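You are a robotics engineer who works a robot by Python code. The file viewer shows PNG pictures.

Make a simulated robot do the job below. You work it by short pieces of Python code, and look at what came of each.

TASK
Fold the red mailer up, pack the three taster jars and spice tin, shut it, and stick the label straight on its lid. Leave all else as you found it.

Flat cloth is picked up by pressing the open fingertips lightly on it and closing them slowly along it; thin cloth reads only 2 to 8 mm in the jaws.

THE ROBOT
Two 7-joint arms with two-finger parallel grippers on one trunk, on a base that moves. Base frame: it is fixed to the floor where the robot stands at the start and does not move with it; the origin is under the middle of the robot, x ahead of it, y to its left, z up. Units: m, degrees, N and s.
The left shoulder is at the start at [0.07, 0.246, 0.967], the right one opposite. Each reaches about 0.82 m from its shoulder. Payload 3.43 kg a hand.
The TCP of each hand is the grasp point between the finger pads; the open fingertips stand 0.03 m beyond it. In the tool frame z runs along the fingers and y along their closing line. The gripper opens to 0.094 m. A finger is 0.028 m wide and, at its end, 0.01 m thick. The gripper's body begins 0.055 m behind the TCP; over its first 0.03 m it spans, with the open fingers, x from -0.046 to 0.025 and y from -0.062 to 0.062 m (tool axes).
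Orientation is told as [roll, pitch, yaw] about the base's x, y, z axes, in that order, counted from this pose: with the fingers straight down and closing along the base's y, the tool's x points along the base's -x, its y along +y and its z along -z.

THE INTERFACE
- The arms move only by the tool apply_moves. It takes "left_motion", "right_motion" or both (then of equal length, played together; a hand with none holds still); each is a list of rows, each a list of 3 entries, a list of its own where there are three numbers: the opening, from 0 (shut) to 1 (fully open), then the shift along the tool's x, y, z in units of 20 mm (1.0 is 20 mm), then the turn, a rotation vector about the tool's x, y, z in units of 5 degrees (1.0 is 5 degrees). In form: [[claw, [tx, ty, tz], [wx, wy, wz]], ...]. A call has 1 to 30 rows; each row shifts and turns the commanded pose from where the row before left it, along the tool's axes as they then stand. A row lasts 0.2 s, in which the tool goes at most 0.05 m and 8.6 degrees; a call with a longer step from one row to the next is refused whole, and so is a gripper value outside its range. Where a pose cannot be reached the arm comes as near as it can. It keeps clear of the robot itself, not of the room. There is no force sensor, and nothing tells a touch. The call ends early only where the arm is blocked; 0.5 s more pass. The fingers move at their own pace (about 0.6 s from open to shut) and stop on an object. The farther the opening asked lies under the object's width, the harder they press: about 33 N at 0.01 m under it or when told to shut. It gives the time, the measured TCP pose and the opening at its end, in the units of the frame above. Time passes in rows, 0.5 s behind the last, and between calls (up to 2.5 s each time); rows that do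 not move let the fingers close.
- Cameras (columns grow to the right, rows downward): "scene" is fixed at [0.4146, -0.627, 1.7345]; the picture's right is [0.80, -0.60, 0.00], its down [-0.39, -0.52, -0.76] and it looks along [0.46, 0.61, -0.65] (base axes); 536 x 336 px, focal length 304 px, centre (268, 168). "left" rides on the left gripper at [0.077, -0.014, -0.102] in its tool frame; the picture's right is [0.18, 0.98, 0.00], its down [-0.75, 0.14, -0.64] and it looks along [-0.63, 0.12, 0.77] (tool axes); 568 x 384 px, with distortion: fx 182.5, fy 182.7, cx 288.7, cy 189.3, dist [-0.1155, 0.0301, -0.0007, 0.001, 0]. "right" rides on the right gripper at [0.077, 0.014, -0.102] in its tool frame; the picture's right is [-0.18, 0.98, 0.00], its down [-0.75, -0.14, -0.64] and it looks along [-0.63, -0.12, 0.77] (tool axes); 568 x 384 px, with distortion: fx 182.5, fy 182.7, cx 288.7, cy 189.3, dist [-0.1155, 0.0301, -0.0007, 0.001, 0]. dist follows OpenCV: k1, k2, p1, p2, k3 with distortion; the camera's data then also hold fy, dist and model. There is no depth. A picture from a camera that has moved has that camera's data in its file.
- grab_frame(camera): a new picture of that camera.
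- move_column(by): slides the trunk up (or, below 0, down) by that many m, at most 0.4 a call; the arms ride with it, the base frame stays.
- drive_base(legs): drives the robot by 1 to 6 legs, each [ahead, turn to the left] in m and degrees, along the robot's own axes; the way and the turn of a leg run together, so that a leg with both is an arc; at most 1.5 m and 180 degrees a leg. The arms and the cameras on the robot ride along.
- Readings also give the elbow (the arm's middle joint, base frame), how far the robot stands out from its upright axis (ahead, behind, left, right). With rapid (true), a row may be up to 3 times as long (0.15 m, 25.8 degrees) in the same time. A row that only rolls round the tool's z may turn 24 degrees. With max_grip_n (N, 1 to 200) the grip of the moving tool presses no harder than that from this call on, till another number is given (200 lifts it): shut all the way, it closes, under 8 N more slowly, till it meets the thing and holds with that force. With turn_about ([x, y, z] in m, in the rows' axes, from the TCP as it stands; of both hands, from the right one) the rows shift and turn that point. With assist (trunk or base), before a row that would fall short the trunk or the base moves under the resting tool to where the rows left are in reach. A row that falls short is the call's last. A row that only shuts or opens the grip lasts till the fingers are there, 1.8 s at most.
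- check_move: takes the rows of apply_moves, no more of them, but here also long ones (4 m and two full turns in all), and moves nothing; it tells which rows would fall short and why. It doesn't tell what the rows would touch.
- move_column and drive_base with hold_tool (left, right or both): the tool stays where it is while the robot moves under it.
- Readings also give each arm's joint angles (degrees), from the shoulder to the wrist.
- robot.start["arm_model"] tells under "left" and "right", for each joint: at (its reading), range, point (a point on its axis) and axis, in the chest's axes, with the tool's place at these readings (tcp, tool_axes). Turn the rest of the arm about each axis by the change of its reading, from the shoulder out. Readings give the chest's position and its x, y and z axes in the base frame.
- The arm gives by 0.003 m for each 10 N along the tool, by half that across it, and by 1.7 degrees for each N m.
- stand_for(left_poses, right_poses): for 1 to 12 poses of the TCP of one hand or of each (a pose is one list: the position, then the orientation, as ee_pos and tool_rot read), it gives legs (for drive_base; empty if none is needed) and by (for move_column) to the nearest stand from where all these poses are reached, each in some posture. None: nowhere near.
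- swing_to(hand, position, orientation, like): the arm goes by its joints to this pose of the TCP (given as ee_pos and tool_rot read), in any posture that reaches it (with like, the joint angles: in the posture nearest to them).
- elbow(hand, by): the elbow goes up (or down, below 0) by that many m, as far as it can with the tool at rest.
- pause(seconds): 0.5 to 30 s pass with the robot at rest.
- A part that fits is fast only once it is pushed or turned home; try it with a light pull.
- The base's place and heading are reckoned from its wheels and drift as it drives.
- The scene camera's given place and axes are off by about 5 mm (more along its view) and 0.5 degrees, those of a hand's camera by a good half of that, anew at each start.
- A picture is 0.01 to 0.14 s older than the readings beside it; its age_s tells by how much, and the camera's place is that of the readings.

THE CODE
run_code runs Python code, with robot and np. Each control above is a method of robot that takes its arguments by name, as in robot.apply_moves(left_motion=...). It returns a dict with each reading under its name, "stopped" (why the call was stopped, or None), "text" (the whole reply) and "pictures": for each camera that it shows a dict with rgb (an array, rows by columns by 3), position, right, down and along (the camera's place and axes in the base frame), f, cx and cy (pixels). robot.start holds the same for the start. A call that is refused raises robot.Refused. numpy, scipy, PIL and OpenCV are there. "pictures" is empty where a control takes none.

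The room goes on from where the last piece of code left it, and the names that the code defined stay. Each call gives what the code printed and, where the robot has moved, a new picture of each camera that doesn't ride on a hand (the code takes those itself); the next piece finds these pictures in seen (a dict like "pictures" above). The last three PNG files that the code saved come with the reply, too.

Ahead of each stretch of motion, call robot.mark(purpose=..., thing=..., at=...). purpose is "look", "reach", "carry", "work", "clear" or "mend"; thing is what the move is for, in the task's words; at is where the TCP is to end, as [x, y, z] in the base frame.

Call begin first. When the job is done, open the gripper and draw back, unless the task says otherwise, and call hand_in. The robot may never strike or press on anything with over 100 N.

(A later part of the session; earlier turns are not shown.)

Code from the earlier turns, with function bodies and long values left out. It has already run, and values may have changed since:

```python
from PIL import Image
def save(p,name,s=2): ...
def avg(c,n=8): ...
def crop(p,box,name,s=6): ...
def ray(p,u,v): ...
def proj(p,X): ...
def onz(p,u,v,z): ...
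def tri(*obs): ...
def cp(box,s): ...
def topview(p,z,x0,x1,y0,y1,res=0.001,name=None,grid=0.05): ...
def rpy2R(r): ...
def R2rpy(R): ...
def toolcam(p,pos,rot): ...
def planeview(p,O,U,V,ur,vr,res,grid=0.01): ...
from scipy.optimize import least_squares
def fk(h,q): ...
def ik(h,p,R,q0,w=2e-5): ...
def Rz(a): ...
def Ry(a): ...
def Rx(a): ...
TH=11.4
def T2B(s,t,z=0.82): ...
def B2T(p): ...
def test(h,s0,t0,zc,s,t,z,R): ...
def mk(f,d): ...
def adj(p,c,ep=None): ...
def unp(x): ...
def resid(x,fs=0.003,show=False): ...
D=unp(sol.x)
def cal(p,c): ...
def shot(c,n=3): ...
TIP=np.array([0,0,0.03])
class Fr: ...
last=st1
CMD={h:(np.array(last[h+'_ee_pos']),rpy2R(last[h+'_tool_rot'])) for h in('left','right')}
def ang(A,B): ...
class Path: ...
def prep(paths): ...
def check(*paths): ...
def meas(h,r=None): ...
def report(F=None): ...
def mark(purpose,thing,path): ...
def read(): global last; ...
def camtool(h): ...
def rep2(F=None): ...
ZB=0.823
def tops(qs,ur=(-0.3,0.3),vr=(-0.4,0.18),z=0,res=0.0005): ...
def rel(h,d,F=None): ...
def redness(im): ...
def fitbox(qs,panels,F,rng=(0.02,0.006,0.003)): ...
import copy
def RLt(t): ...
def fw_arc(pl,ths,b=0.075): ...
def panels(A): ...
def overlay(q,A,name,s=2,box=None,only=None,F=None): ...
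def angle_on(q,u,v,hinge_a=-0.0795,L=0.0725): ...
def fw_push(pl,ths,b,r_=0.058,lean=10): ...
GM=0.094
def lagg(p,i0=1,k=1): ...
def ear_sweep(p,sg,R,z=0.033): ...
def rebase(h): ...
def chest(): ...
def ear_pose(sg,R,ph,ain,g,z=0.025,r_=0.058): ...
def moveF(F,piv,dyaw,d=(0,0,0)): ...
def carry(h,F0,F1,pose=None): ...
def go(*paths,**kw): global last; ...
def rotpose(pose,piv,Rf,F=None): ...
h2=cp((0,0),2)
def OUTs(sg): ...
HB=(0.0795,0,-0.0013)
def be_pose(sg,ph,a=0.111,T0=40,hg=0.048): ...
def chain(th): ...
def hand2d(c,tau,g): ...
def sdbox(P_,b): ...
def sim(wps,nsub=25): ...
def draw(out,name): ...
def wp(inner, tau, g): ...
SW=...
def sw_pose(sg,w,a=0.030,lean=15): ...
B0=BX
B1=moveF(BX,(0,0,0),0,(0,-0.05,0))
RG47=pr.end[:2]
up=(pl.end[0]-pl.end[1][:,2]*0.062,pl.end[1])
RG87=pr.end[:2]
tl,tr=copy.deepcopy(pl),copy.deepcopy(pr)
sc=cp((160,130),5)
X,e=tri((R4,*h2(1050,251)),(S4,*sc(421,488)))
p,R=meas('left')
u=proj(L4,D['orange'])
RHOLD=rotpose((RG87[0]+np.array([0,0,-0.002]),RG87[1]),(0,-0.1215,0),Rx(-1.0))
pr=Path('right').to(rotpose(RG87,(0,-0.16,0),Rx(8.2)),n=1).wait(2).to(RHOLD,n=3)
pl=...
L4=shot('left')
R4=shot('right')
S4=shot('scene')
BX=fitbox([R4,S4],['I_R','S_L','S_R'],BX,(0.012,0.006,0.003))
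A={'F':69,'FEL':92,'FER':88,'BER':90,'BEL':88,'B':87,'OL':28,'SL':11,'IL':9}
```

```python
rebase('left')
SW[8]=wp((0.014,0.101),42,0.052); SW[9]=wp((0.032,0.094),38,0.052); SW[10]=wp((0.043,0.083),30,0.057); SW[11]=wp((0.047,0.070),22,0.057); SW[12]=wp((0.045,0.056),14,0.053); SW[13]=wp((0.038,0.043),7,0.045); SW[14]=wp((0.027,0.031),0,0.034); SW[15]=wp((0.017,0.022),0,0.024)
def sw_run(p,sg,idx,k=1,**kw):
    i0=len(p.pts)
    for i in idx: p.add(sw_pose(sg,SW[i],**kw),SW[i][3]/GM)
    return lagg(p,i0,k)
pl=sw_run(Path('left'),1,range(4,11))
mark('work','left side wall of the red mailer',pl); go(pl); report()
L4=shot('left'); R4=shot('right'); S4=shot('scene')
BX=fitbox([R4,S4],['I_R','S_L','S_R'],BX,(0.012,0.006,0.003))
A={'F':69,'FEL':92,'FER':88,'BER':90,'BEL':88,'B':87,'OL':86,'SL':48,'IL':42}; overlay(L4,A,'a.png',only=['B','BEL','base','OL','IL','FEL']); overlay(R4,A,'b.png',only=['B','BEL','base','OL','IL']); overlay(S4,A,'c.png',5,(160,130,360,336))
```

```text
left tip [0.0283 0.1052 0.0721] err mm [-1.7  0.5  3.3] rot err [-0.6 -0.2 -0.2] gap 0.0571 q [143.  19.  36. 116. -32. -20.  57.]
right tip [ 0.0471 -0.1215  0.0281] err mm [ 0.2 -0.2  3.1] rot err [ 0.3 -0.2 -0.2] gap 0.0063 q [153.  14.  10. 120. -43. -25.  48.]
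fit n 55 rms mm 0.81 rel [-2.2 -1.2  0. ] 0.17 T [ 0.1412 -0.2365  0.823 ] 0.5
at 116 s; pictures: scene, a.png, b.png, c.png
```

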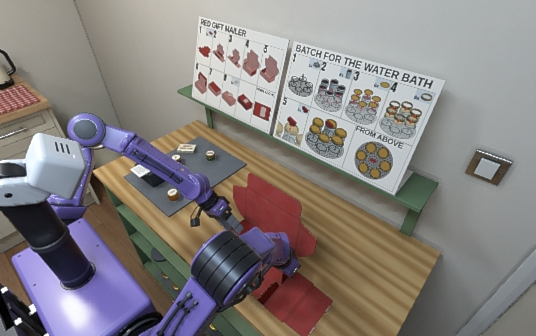

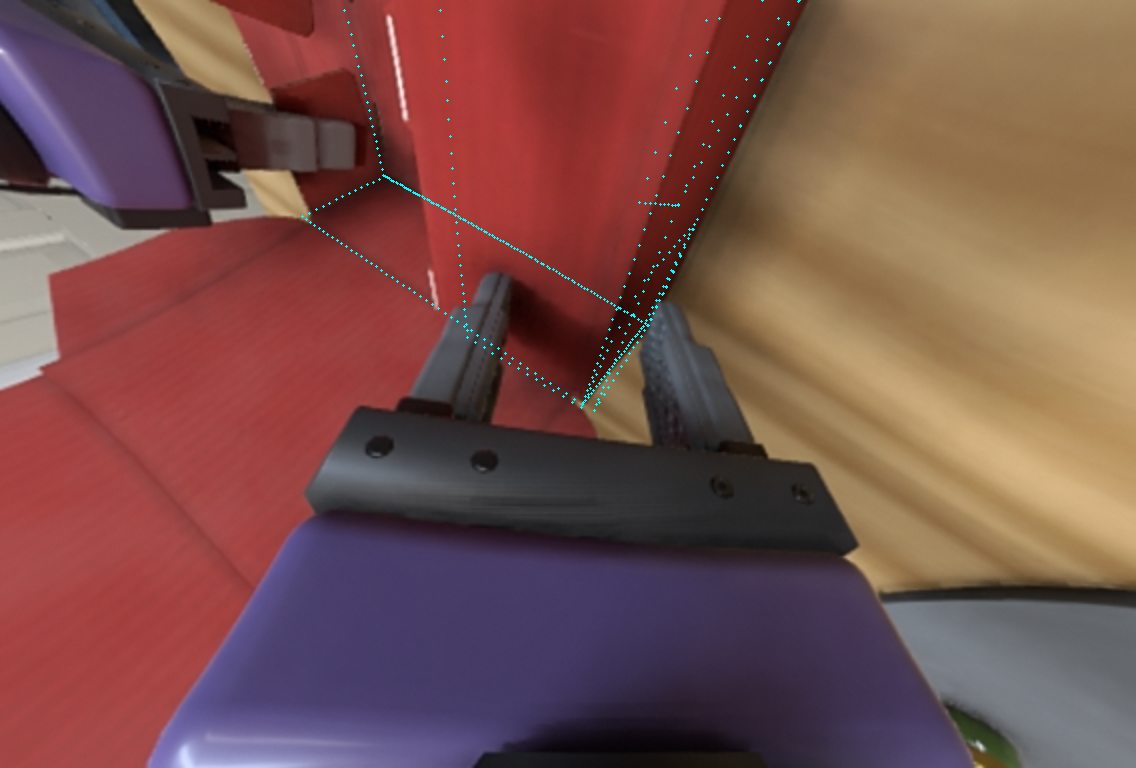

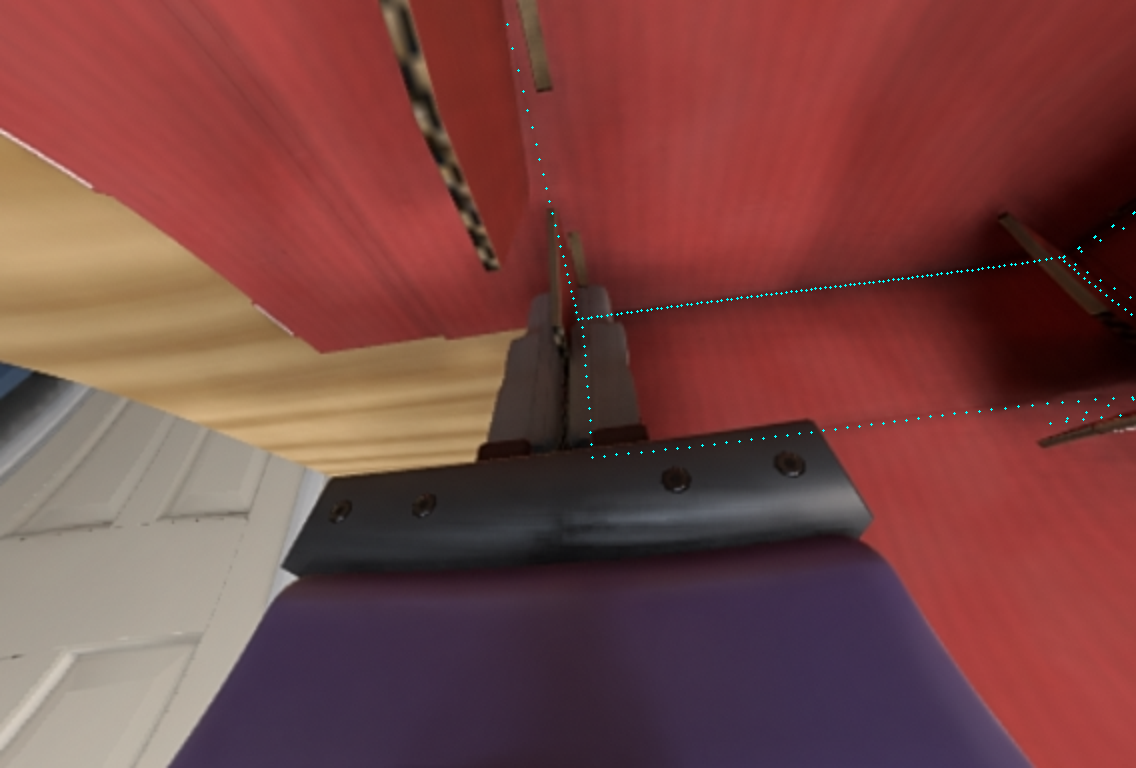

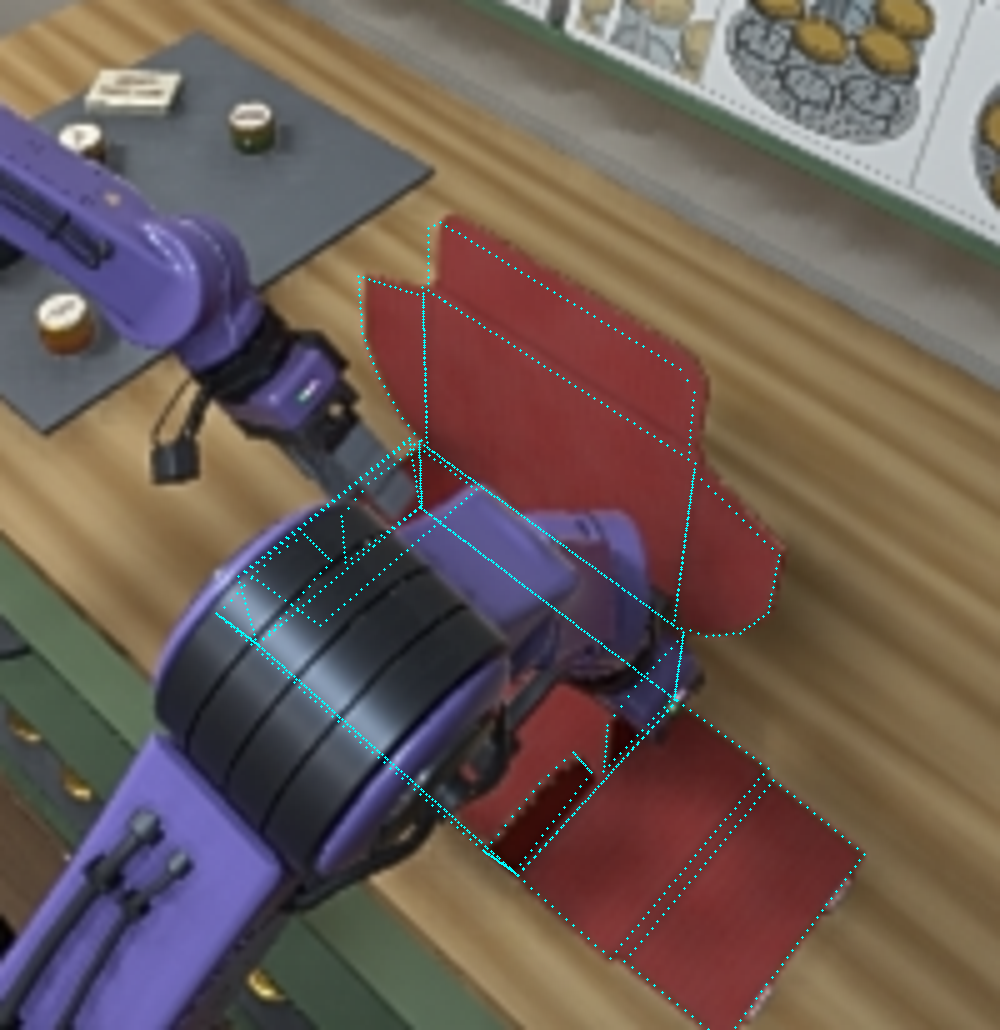

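```python
q=dict(R4); q['rgb']=np.clip((R4['rgb']/255.)**0.6*255,0,255).astype(np.uint8)
overlay(q,A,'a.png',8,(440,60,568,250),only=['BEL','base','OL','IL'])
q=dict(L4); q['rgb']=np.clip((L4['rgb']/255.)**0.7*255,0,255).astype(np.uint8)
crop(q,(180,0,420,230),'b.png',5)
print(BX.inv(onz(R4,*h2(1003,214),ZB+0.004)),BX.inv(onz(R4,*h2(1100,312),ZB+0.054)))
X,e=tri((L4,*h2(446,322)),(R4,*h2(1041,444))); print('I back corner',BX.inv(X),e)
chest()
```

```text
[0.042  0.0623 0.004 ] [0.0478 0.0637 0.054 ]
I back corner [0.0675 0.0409 0.0904] [0.0027, 0.0027]
chest z 1.067 [ 0.0012 -0.0006]
at 116 s; pictures: a.png, b.png
```

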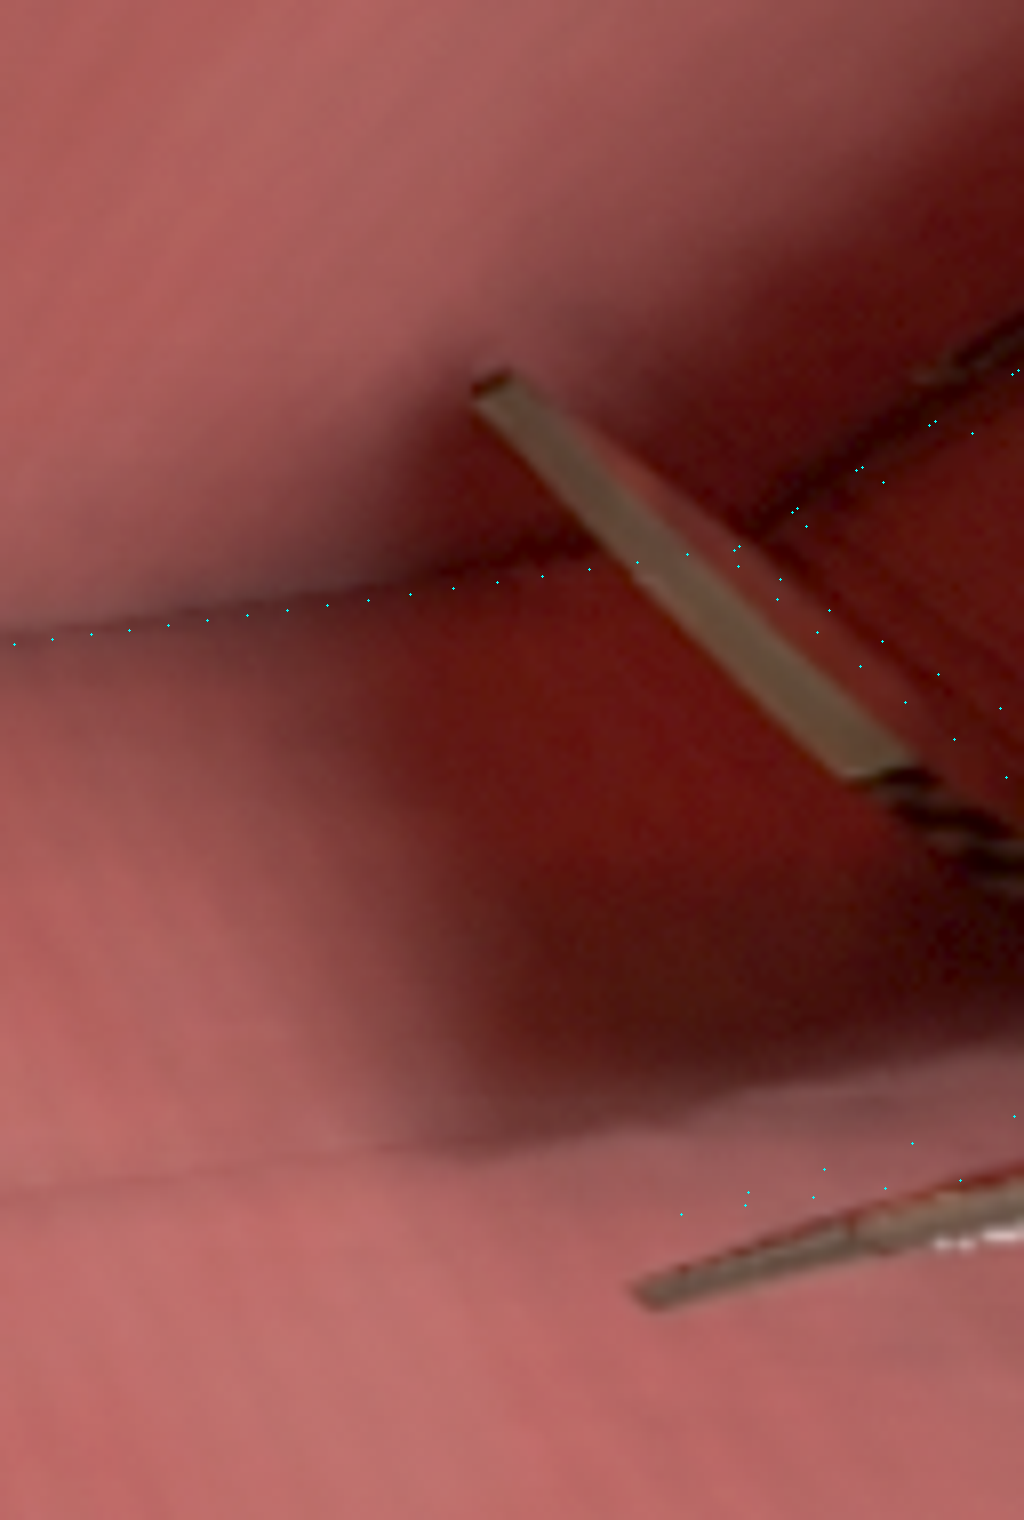

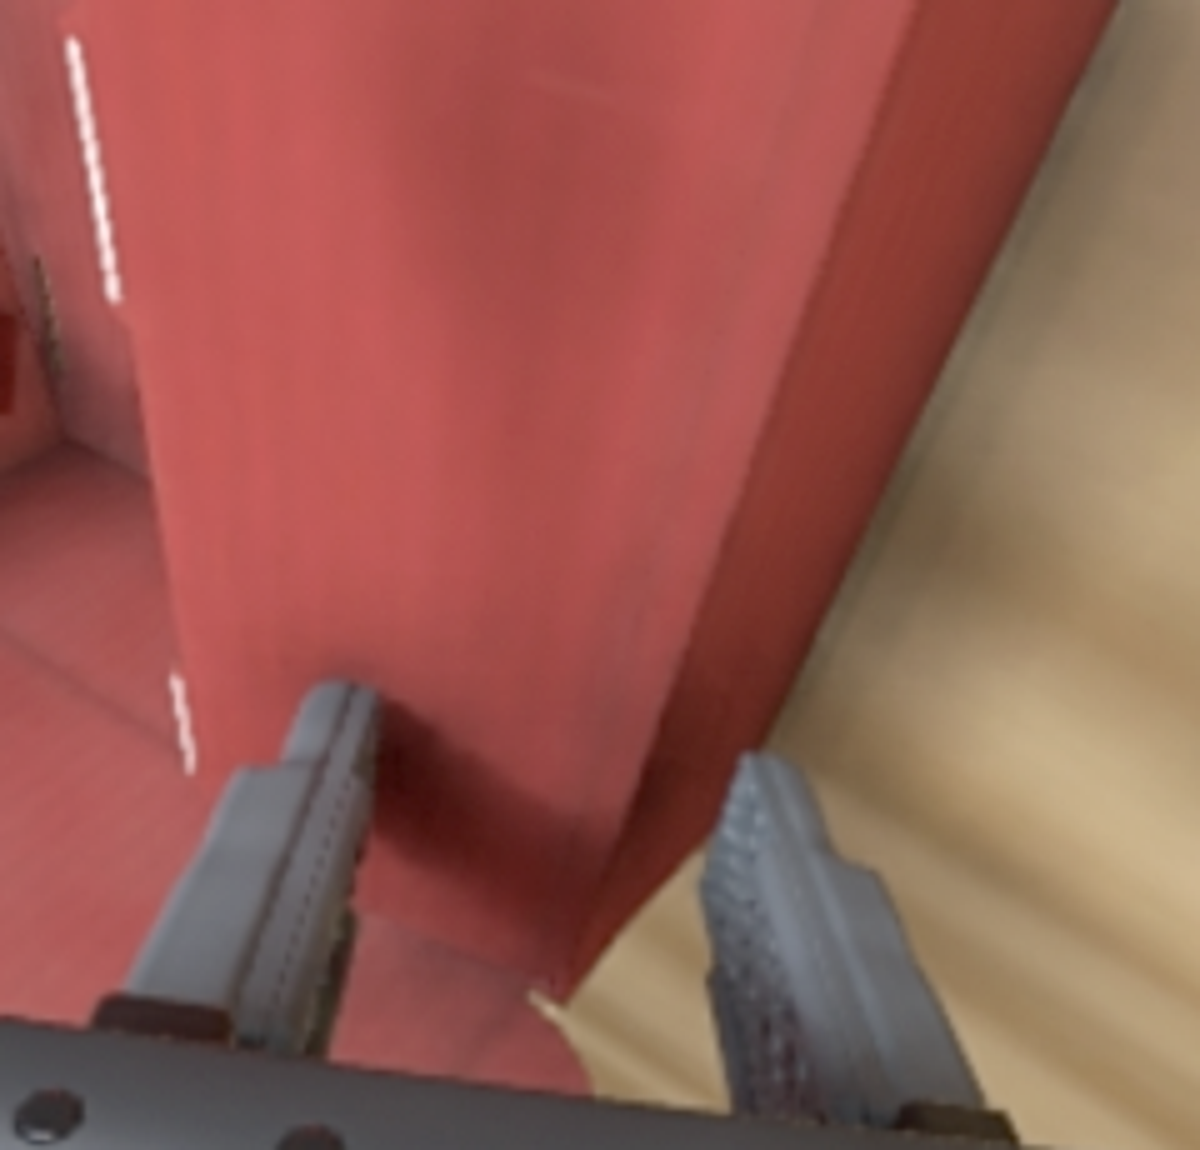

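```python
pl=Path('left').to(rel('left',(0.001,0.011,-0.001)),n=2)
mark('mend','left side wall of the red mailer',pl); go(pl); report()
L4=shot('left'); R4=shot('right'); S4=shot('scene')
def gam(q,g=0.65): q=dict(q); q['rgb']=np.clip((q['rgb']/255.)**g*255,0,255).astype(np.uint8); return q
A.update(OL=88,SL=45,IL=40)
overlay(gam(R4),A,'a.png',2,only=['BEL','base','OL','IL']); overlay(gam(L4),A,'b.png',2,only=['OL','IL']); overlay(S4,A,'c.png',8,(180,190,280,290),only=['OL','IL','F','FEL'])
```

```text
left tip [0.0304 0.1132 0.0732] err mm [-3.  -3.6  5.5] rot err [-0.7 -0.2 -0.5] gap 0.0585 q [143.  20.  35. 116. -32. -20.  56.]
right tip [ 0.0487 -0.1207  0.028 ] err mm [ 0.1 -0.5  3. ] rot err [ 0.5 -0.5  0. ] gap 0.0063 q [153.  14.  10. 120. -43. -25.  48.]
at 117 s; pictures: scene, a.png, b.png, c.png
```

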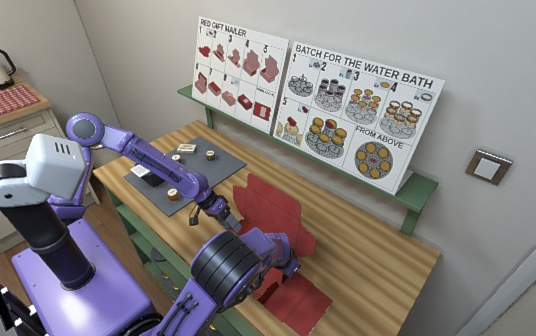

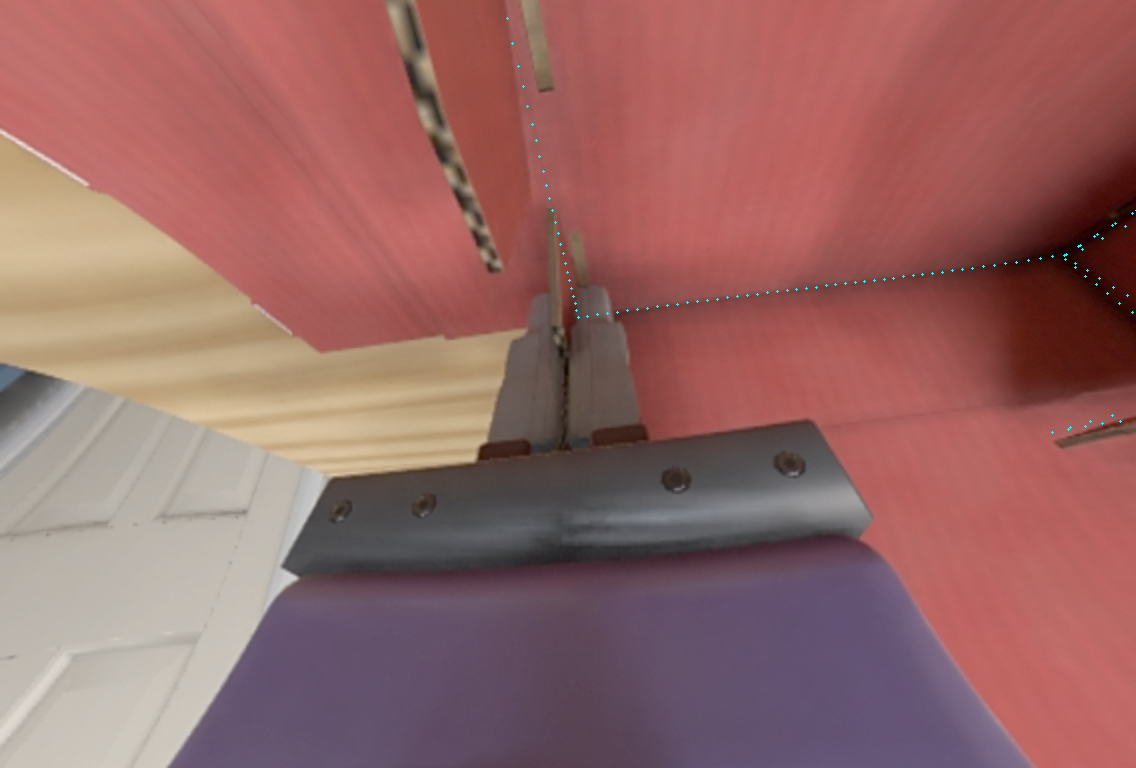

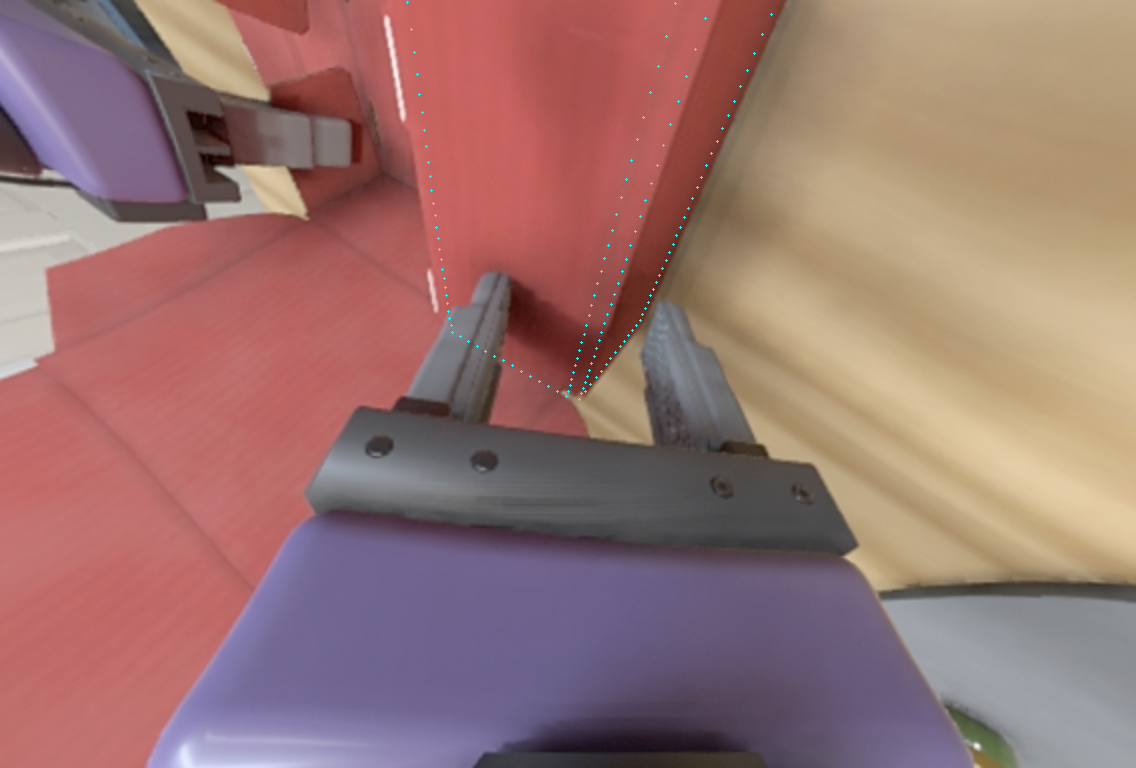

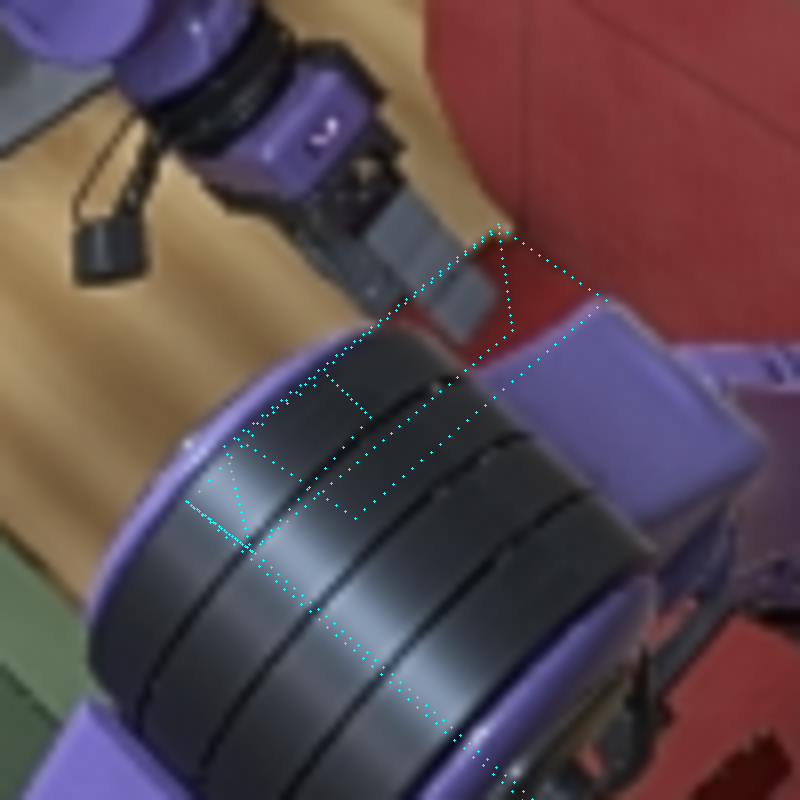

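```python
rep2(); chest(); print(last['right_elbow'],last['left_elbow'])
q=gam(S4); crop(q,(180,190,280,290),'a.png',9)
for th in (65,69,73,77): print(th,(proj(R4,BX.P(panels(dict(F=th,FER=88))['FER'][2]))*2).round(),(proj(R4,BX.P(panels(dict(F=th,FER=88))['FER'][1]))*2).round())
```

```text
settled left tip [0.03   0.1136 0.0725] err mm [-3.4 -3.2  4.8] rot err [-0.9 -0.2 -0.5]
 settled right tip [ 0.0474 -0.1219  0.0281] err mm [-1.3 -1.7  3.1] rot err [ 0.4 -0.4 -0.1]
chest z 1.0665 [0.0014 0.0005]
[0.5137, -0.3591, 1.3078] [0.4308, 0.277, 1.2756]
65 [[480. 244.]] [[528. 194.]]
69 [[495. 258.]] [[531. 191.]]
73 [[506. 266.]] [[533. 188.]]
77 [[516. 271.]] [[535. 183.]]
at 117 s; pictures: a.png
```

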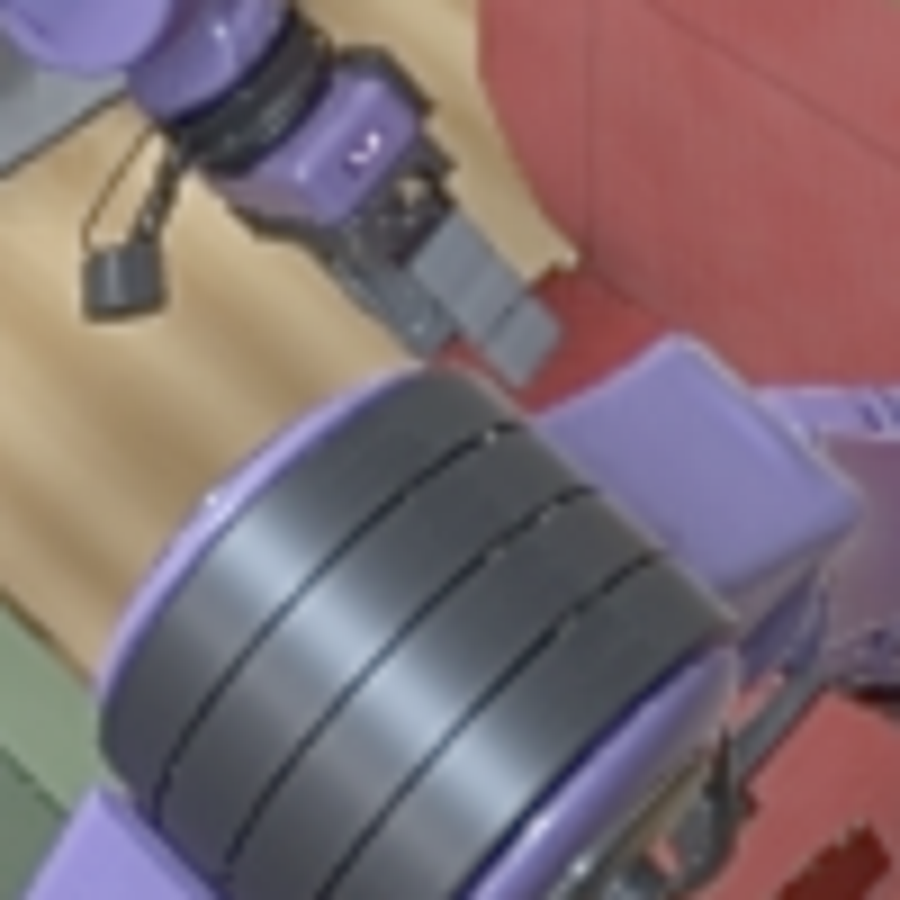

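```python
RH_=(CMD['right'][0].copy(),CMD['right'][1].copy())
pr=Path('right').add(rotpose(RH_,HB,Ry(5))).add(rotpose(RH_,HB,Ry(12))).wait(1).wait(1,0.5)
pr.to(rel('right',(0.006,-0.002,0.068)),n=2,ease=False) if False else None
p_=pr.end; pr.to((p_[0]+np.array([0,0,0.062]),p_[1]),n=2,ease=False)
pr.to(BX.pose((0.0,-0.122,0.094),Rz(90)),g=1,gf=(0,.01),via=[BX.P(0.02,-0.125,0.11)],w=8.3,ease=False)
tr=copy.deepcopy(pr); tr.add(BX.pose((0,-0.122,0.066),Rz(90))); check(tr)
mark('mend','front and back walls of the red mailer',pr); go(pr); report()
L4=shot('left'); R4=shot('right'); S4=shot('scene')
BX=fitbox([R4],['I_R','S_R'],BX,(0.012,0.006,0.003))
A.update(B=73,F=70)
overlay(gam(R4),A,'a.png',2,only=['BER','FER','base','OR','IR']); overlay(gam(L4),A,'b.png',2,only=['OL','IL','BER','FER','B']); overlay(S4,A,'c.png',5,(160,130,360,336))
```

```text
check 18 rows: every row is in reach
left tip [0.0337 0.1136 0.0722] err mm [ 0.2 -3.2  4.4] rot err [-0.9 -0.3 -0.1] gap 0.0584 q [143.  20.  35. 116. -32. -20.  56.]
right tip [-0.0021 -0.1223  0.0959] err mm [-2.1 -0.3  1.9] rot err [-0.   0.2  0.4] gap 0.0939 q [147.  43.  34. 113. -33. -82. -24.]
fit n 9 rms mm 0.53 rel [6.1 8.7 0. ] 1.34 T [ 0.1472 -0.2277  0.823 ] 1.9
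at 121 s; pictures: scene, a.png, b.png, c.png
```

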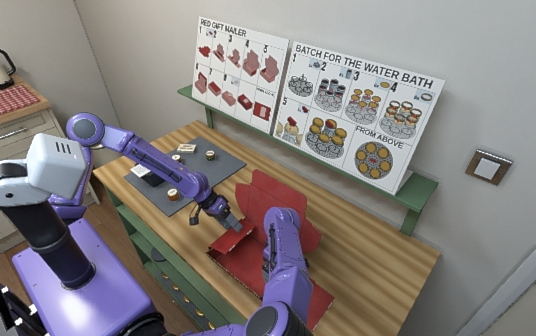

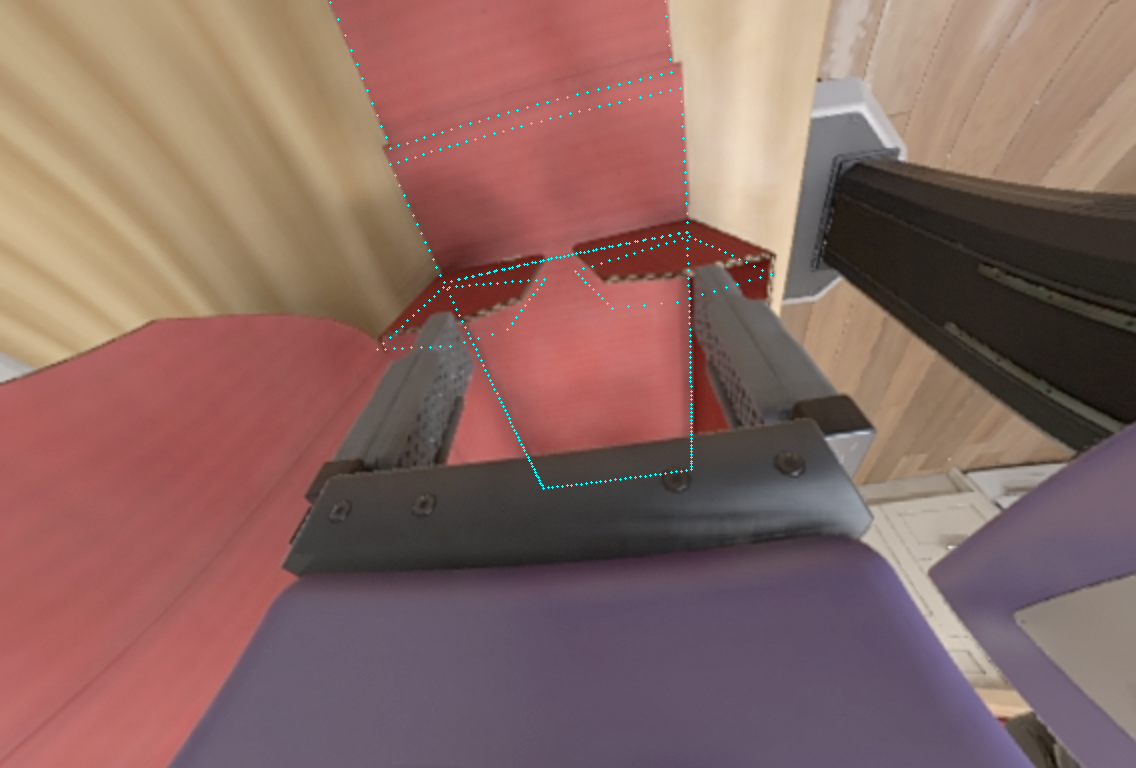

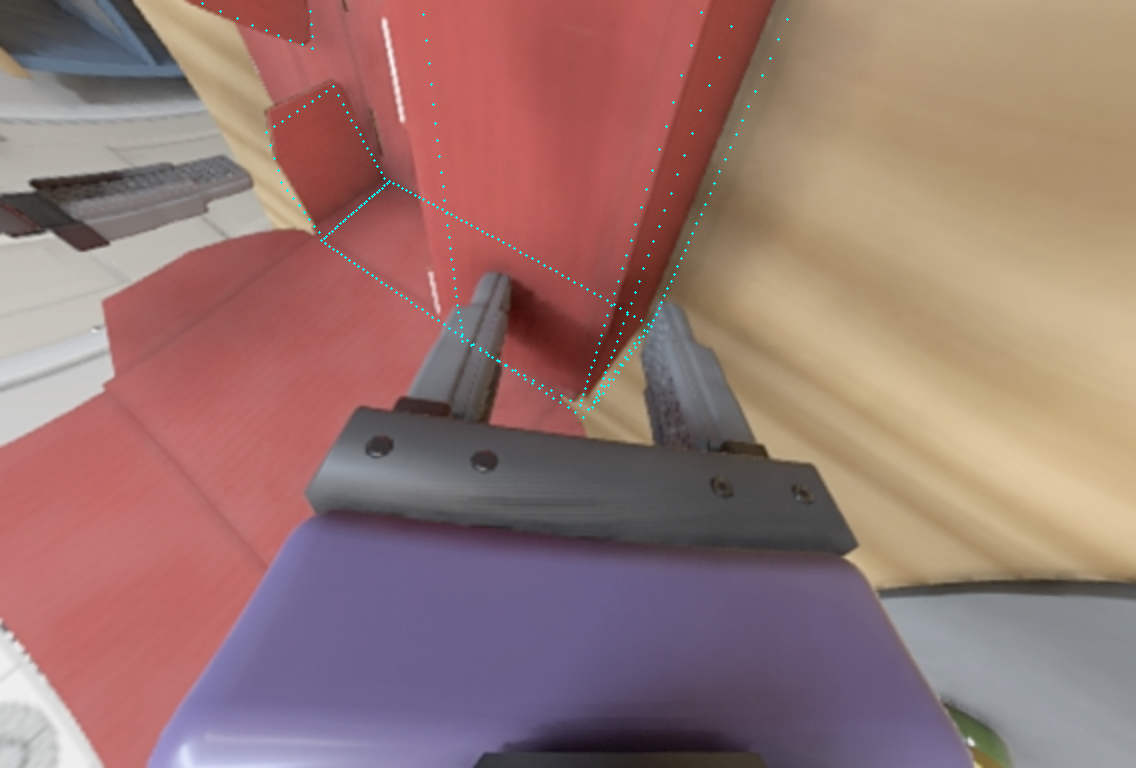

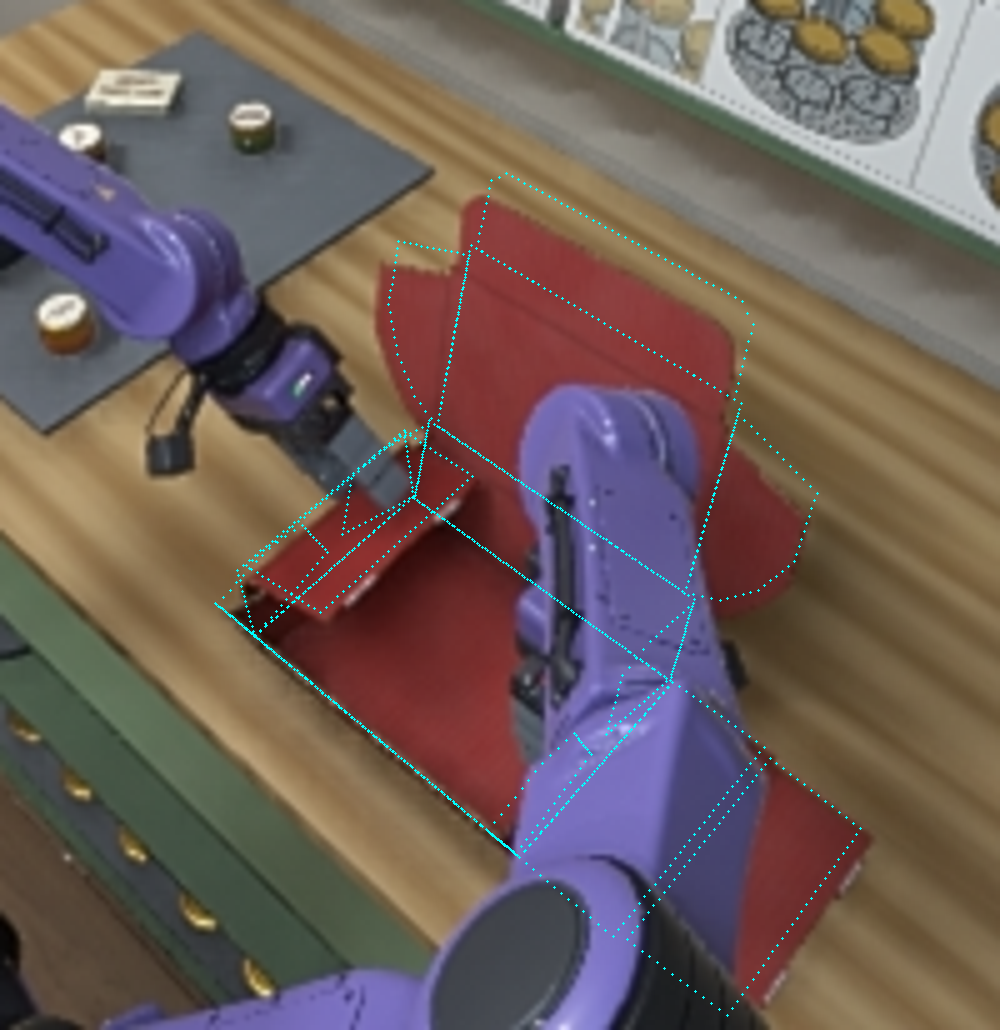

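```python
def fitpts(obs,F,A,free=(),pose=True):
    A=dict(A)
    def build(x):
        Fn=Fr(F.P(x[0],x[1],0),F.yaw+x[2]) if pose else F; An=dict(A); An.update({k:x[3+i] for i,k in enumerate(free)}); return Fn,An
    def f(x):
        Fn,An=build(x); Pn=panels(An); r=[]
        for q,k,uv in obs:
            X=Pn[k[0]][k[1]] if isinstance(k[0],str) else np.array(k); r+=list(proj(q,Fn.P(X))[0]-uv)
        return np.r_[r,x[:3]*[1,1,.01]]
    s_=least_squares(f,np.r_[0,0,0,[A.get(k,0) for k in free]],x_scale=[.001,.001,1]+[1]*len(free),loss='soft_l1'); Fn,An=build(s_.x)
    print('res',s_.fun[:-3].round(1),'\nrel',(BX.inv(Fn.o)*1000).round(1),round(Fn.yaw-BX.yaw,2),'T',B2T(Fn.o),round(Fn.yaw-TH,1),{k:round(An[k],1) for k in free}); return Fn,An
sc=cp((160,130),5)
obs=[(R4,('OR',1),h2(683,63)),(R4,('OR',2),h2(384,148)),(R4,('base',3),h2(688,218)),(R4,('base',2),h2(441,274)),(R4,('F',2),h2(770,258)),(R4,('B',2),h2(383,340)),(R4,('FER',2),h2(606,280)),(R4,('BER',2),h2(522,300)),(R4,('FER',1),h2(574,248)),(R4,('BER',1),h2(545,258)),
 (L4,('base',2),h2(382,174)),(L4,('B',2),h2(316,226)),(L4,('BER',1),h2(333,80)),(L4,('BER',2),h2(267,112)),(S4,('IR',2),sc(872,838))]
BX,A=fitpts(obs,BX,A,('F','B','FER','BER'))
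overlay(gam(R4),A,'a.png',2,only=['BER','FER','base','OR','IR']); crop(gam(S4),(195,205,265,275),'b.png',12); report()
```

```text
res [-1.   1.8  0.3  0.7  0.  -0.5  0.1 -1.3  2.5 -0.  -2.1  0.  -0.6  0.2 -0.5  1.2 -1.6 -0.1  1.1 -0.1 -0.1  1.1 -3.9  0.7  0.6 -2.8 -2.9 -2.6 -0.
 -0.2] 
rel [-1.8 -8.6  0. ] 0.37 T [ 0.1457 -0.2363  0.823 ] 2.2 {'F': np.float64(71.8), 'B': np.float64(79.5), 'FER': np.float64(84.5), 'BER': np.float64(89.3)}
left tip [0.0326 0.1125 0.0722] err mm [ 0.2 -3.2  4.4] rot err [-0.9 -0.2 -0.1] gap 0.0584 q [143.  20.  35. 116. -32. -20.  56.]
right tip [-0.0102 -0.1221  0.0959] err mm [-2.1 -0.2  1.9] rot err [0.  0.2 0.4] gap 0.0939 q [147.  43.  34. 113. -33. -82. -24.]
at 121 s; pictures: a.png, b.png
```

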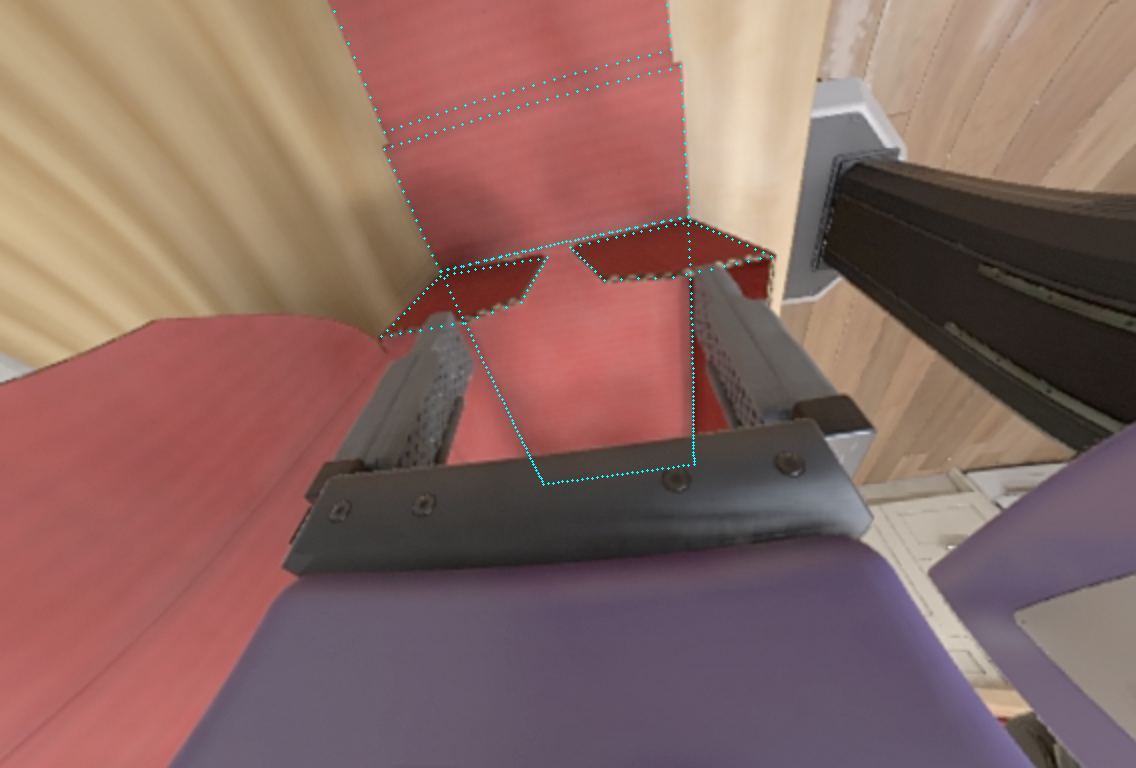

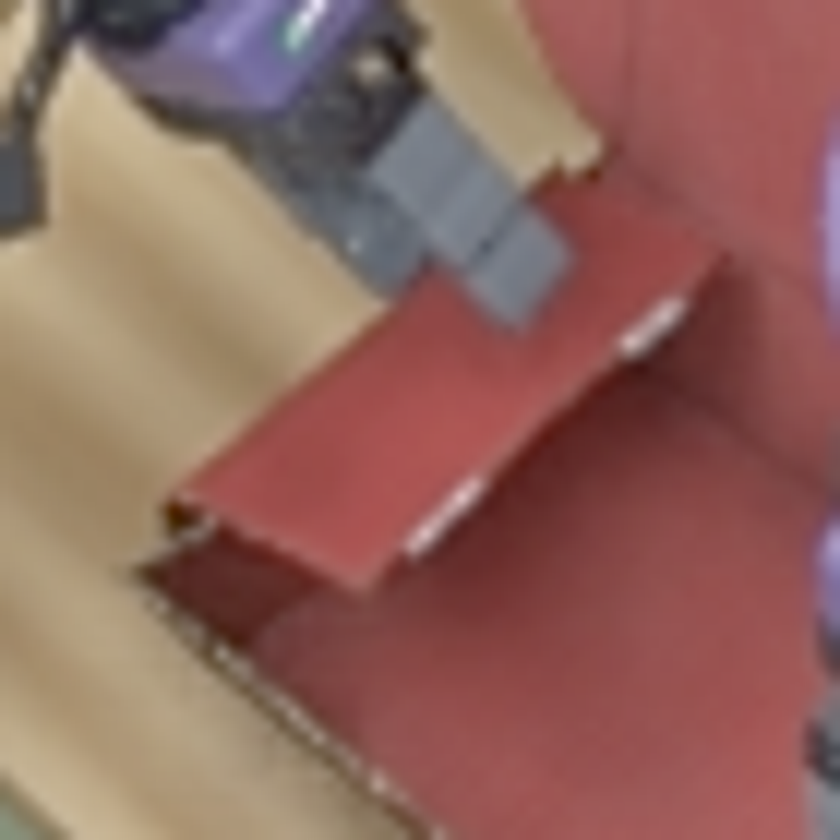

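```python
import inspect
qs={c:shot(c) for c in('scene','left','right')}
report(); rep2()
print(TIP)
overlay(qs['left'],A,'l.png',2); overlay(qs['right'],A,'r.png',2)
Image.fromarray(qs['scene']['rgb']).resize((1608,1008),Image.BICUBIC).save('s.png')
```

```text
left tip [0.0326 0.1125 0.0722] err mm [ 0.2 -3.2  4.4] rot err [-0.9 -0.2 -0.1] gap 0.0584 q [143.  20.  35. 116. -32. -20.  56.]
right tip [-0.0102 -0.1221  0.0959] err mm [-2.1 -0.2  1.9] rot err [0.  0.2 0.4] gap 0.0939 q [147.  43.  34. 113. -33. -82. -24.]
 settled left tip [0.0324 0.1146 0.0723] err mm [-0.  -1.1  4.6] rot err [-0.8 -0.3 -0. ]
 settled right tip [-0.0103 -0.1234  0.095 ] err mm [-2.2 -1.5  1. ] rot err [0.  0.1 0.4]
[0.   0.   0.03]
at 121 s; pictures: l.png, r.png, s.png
```

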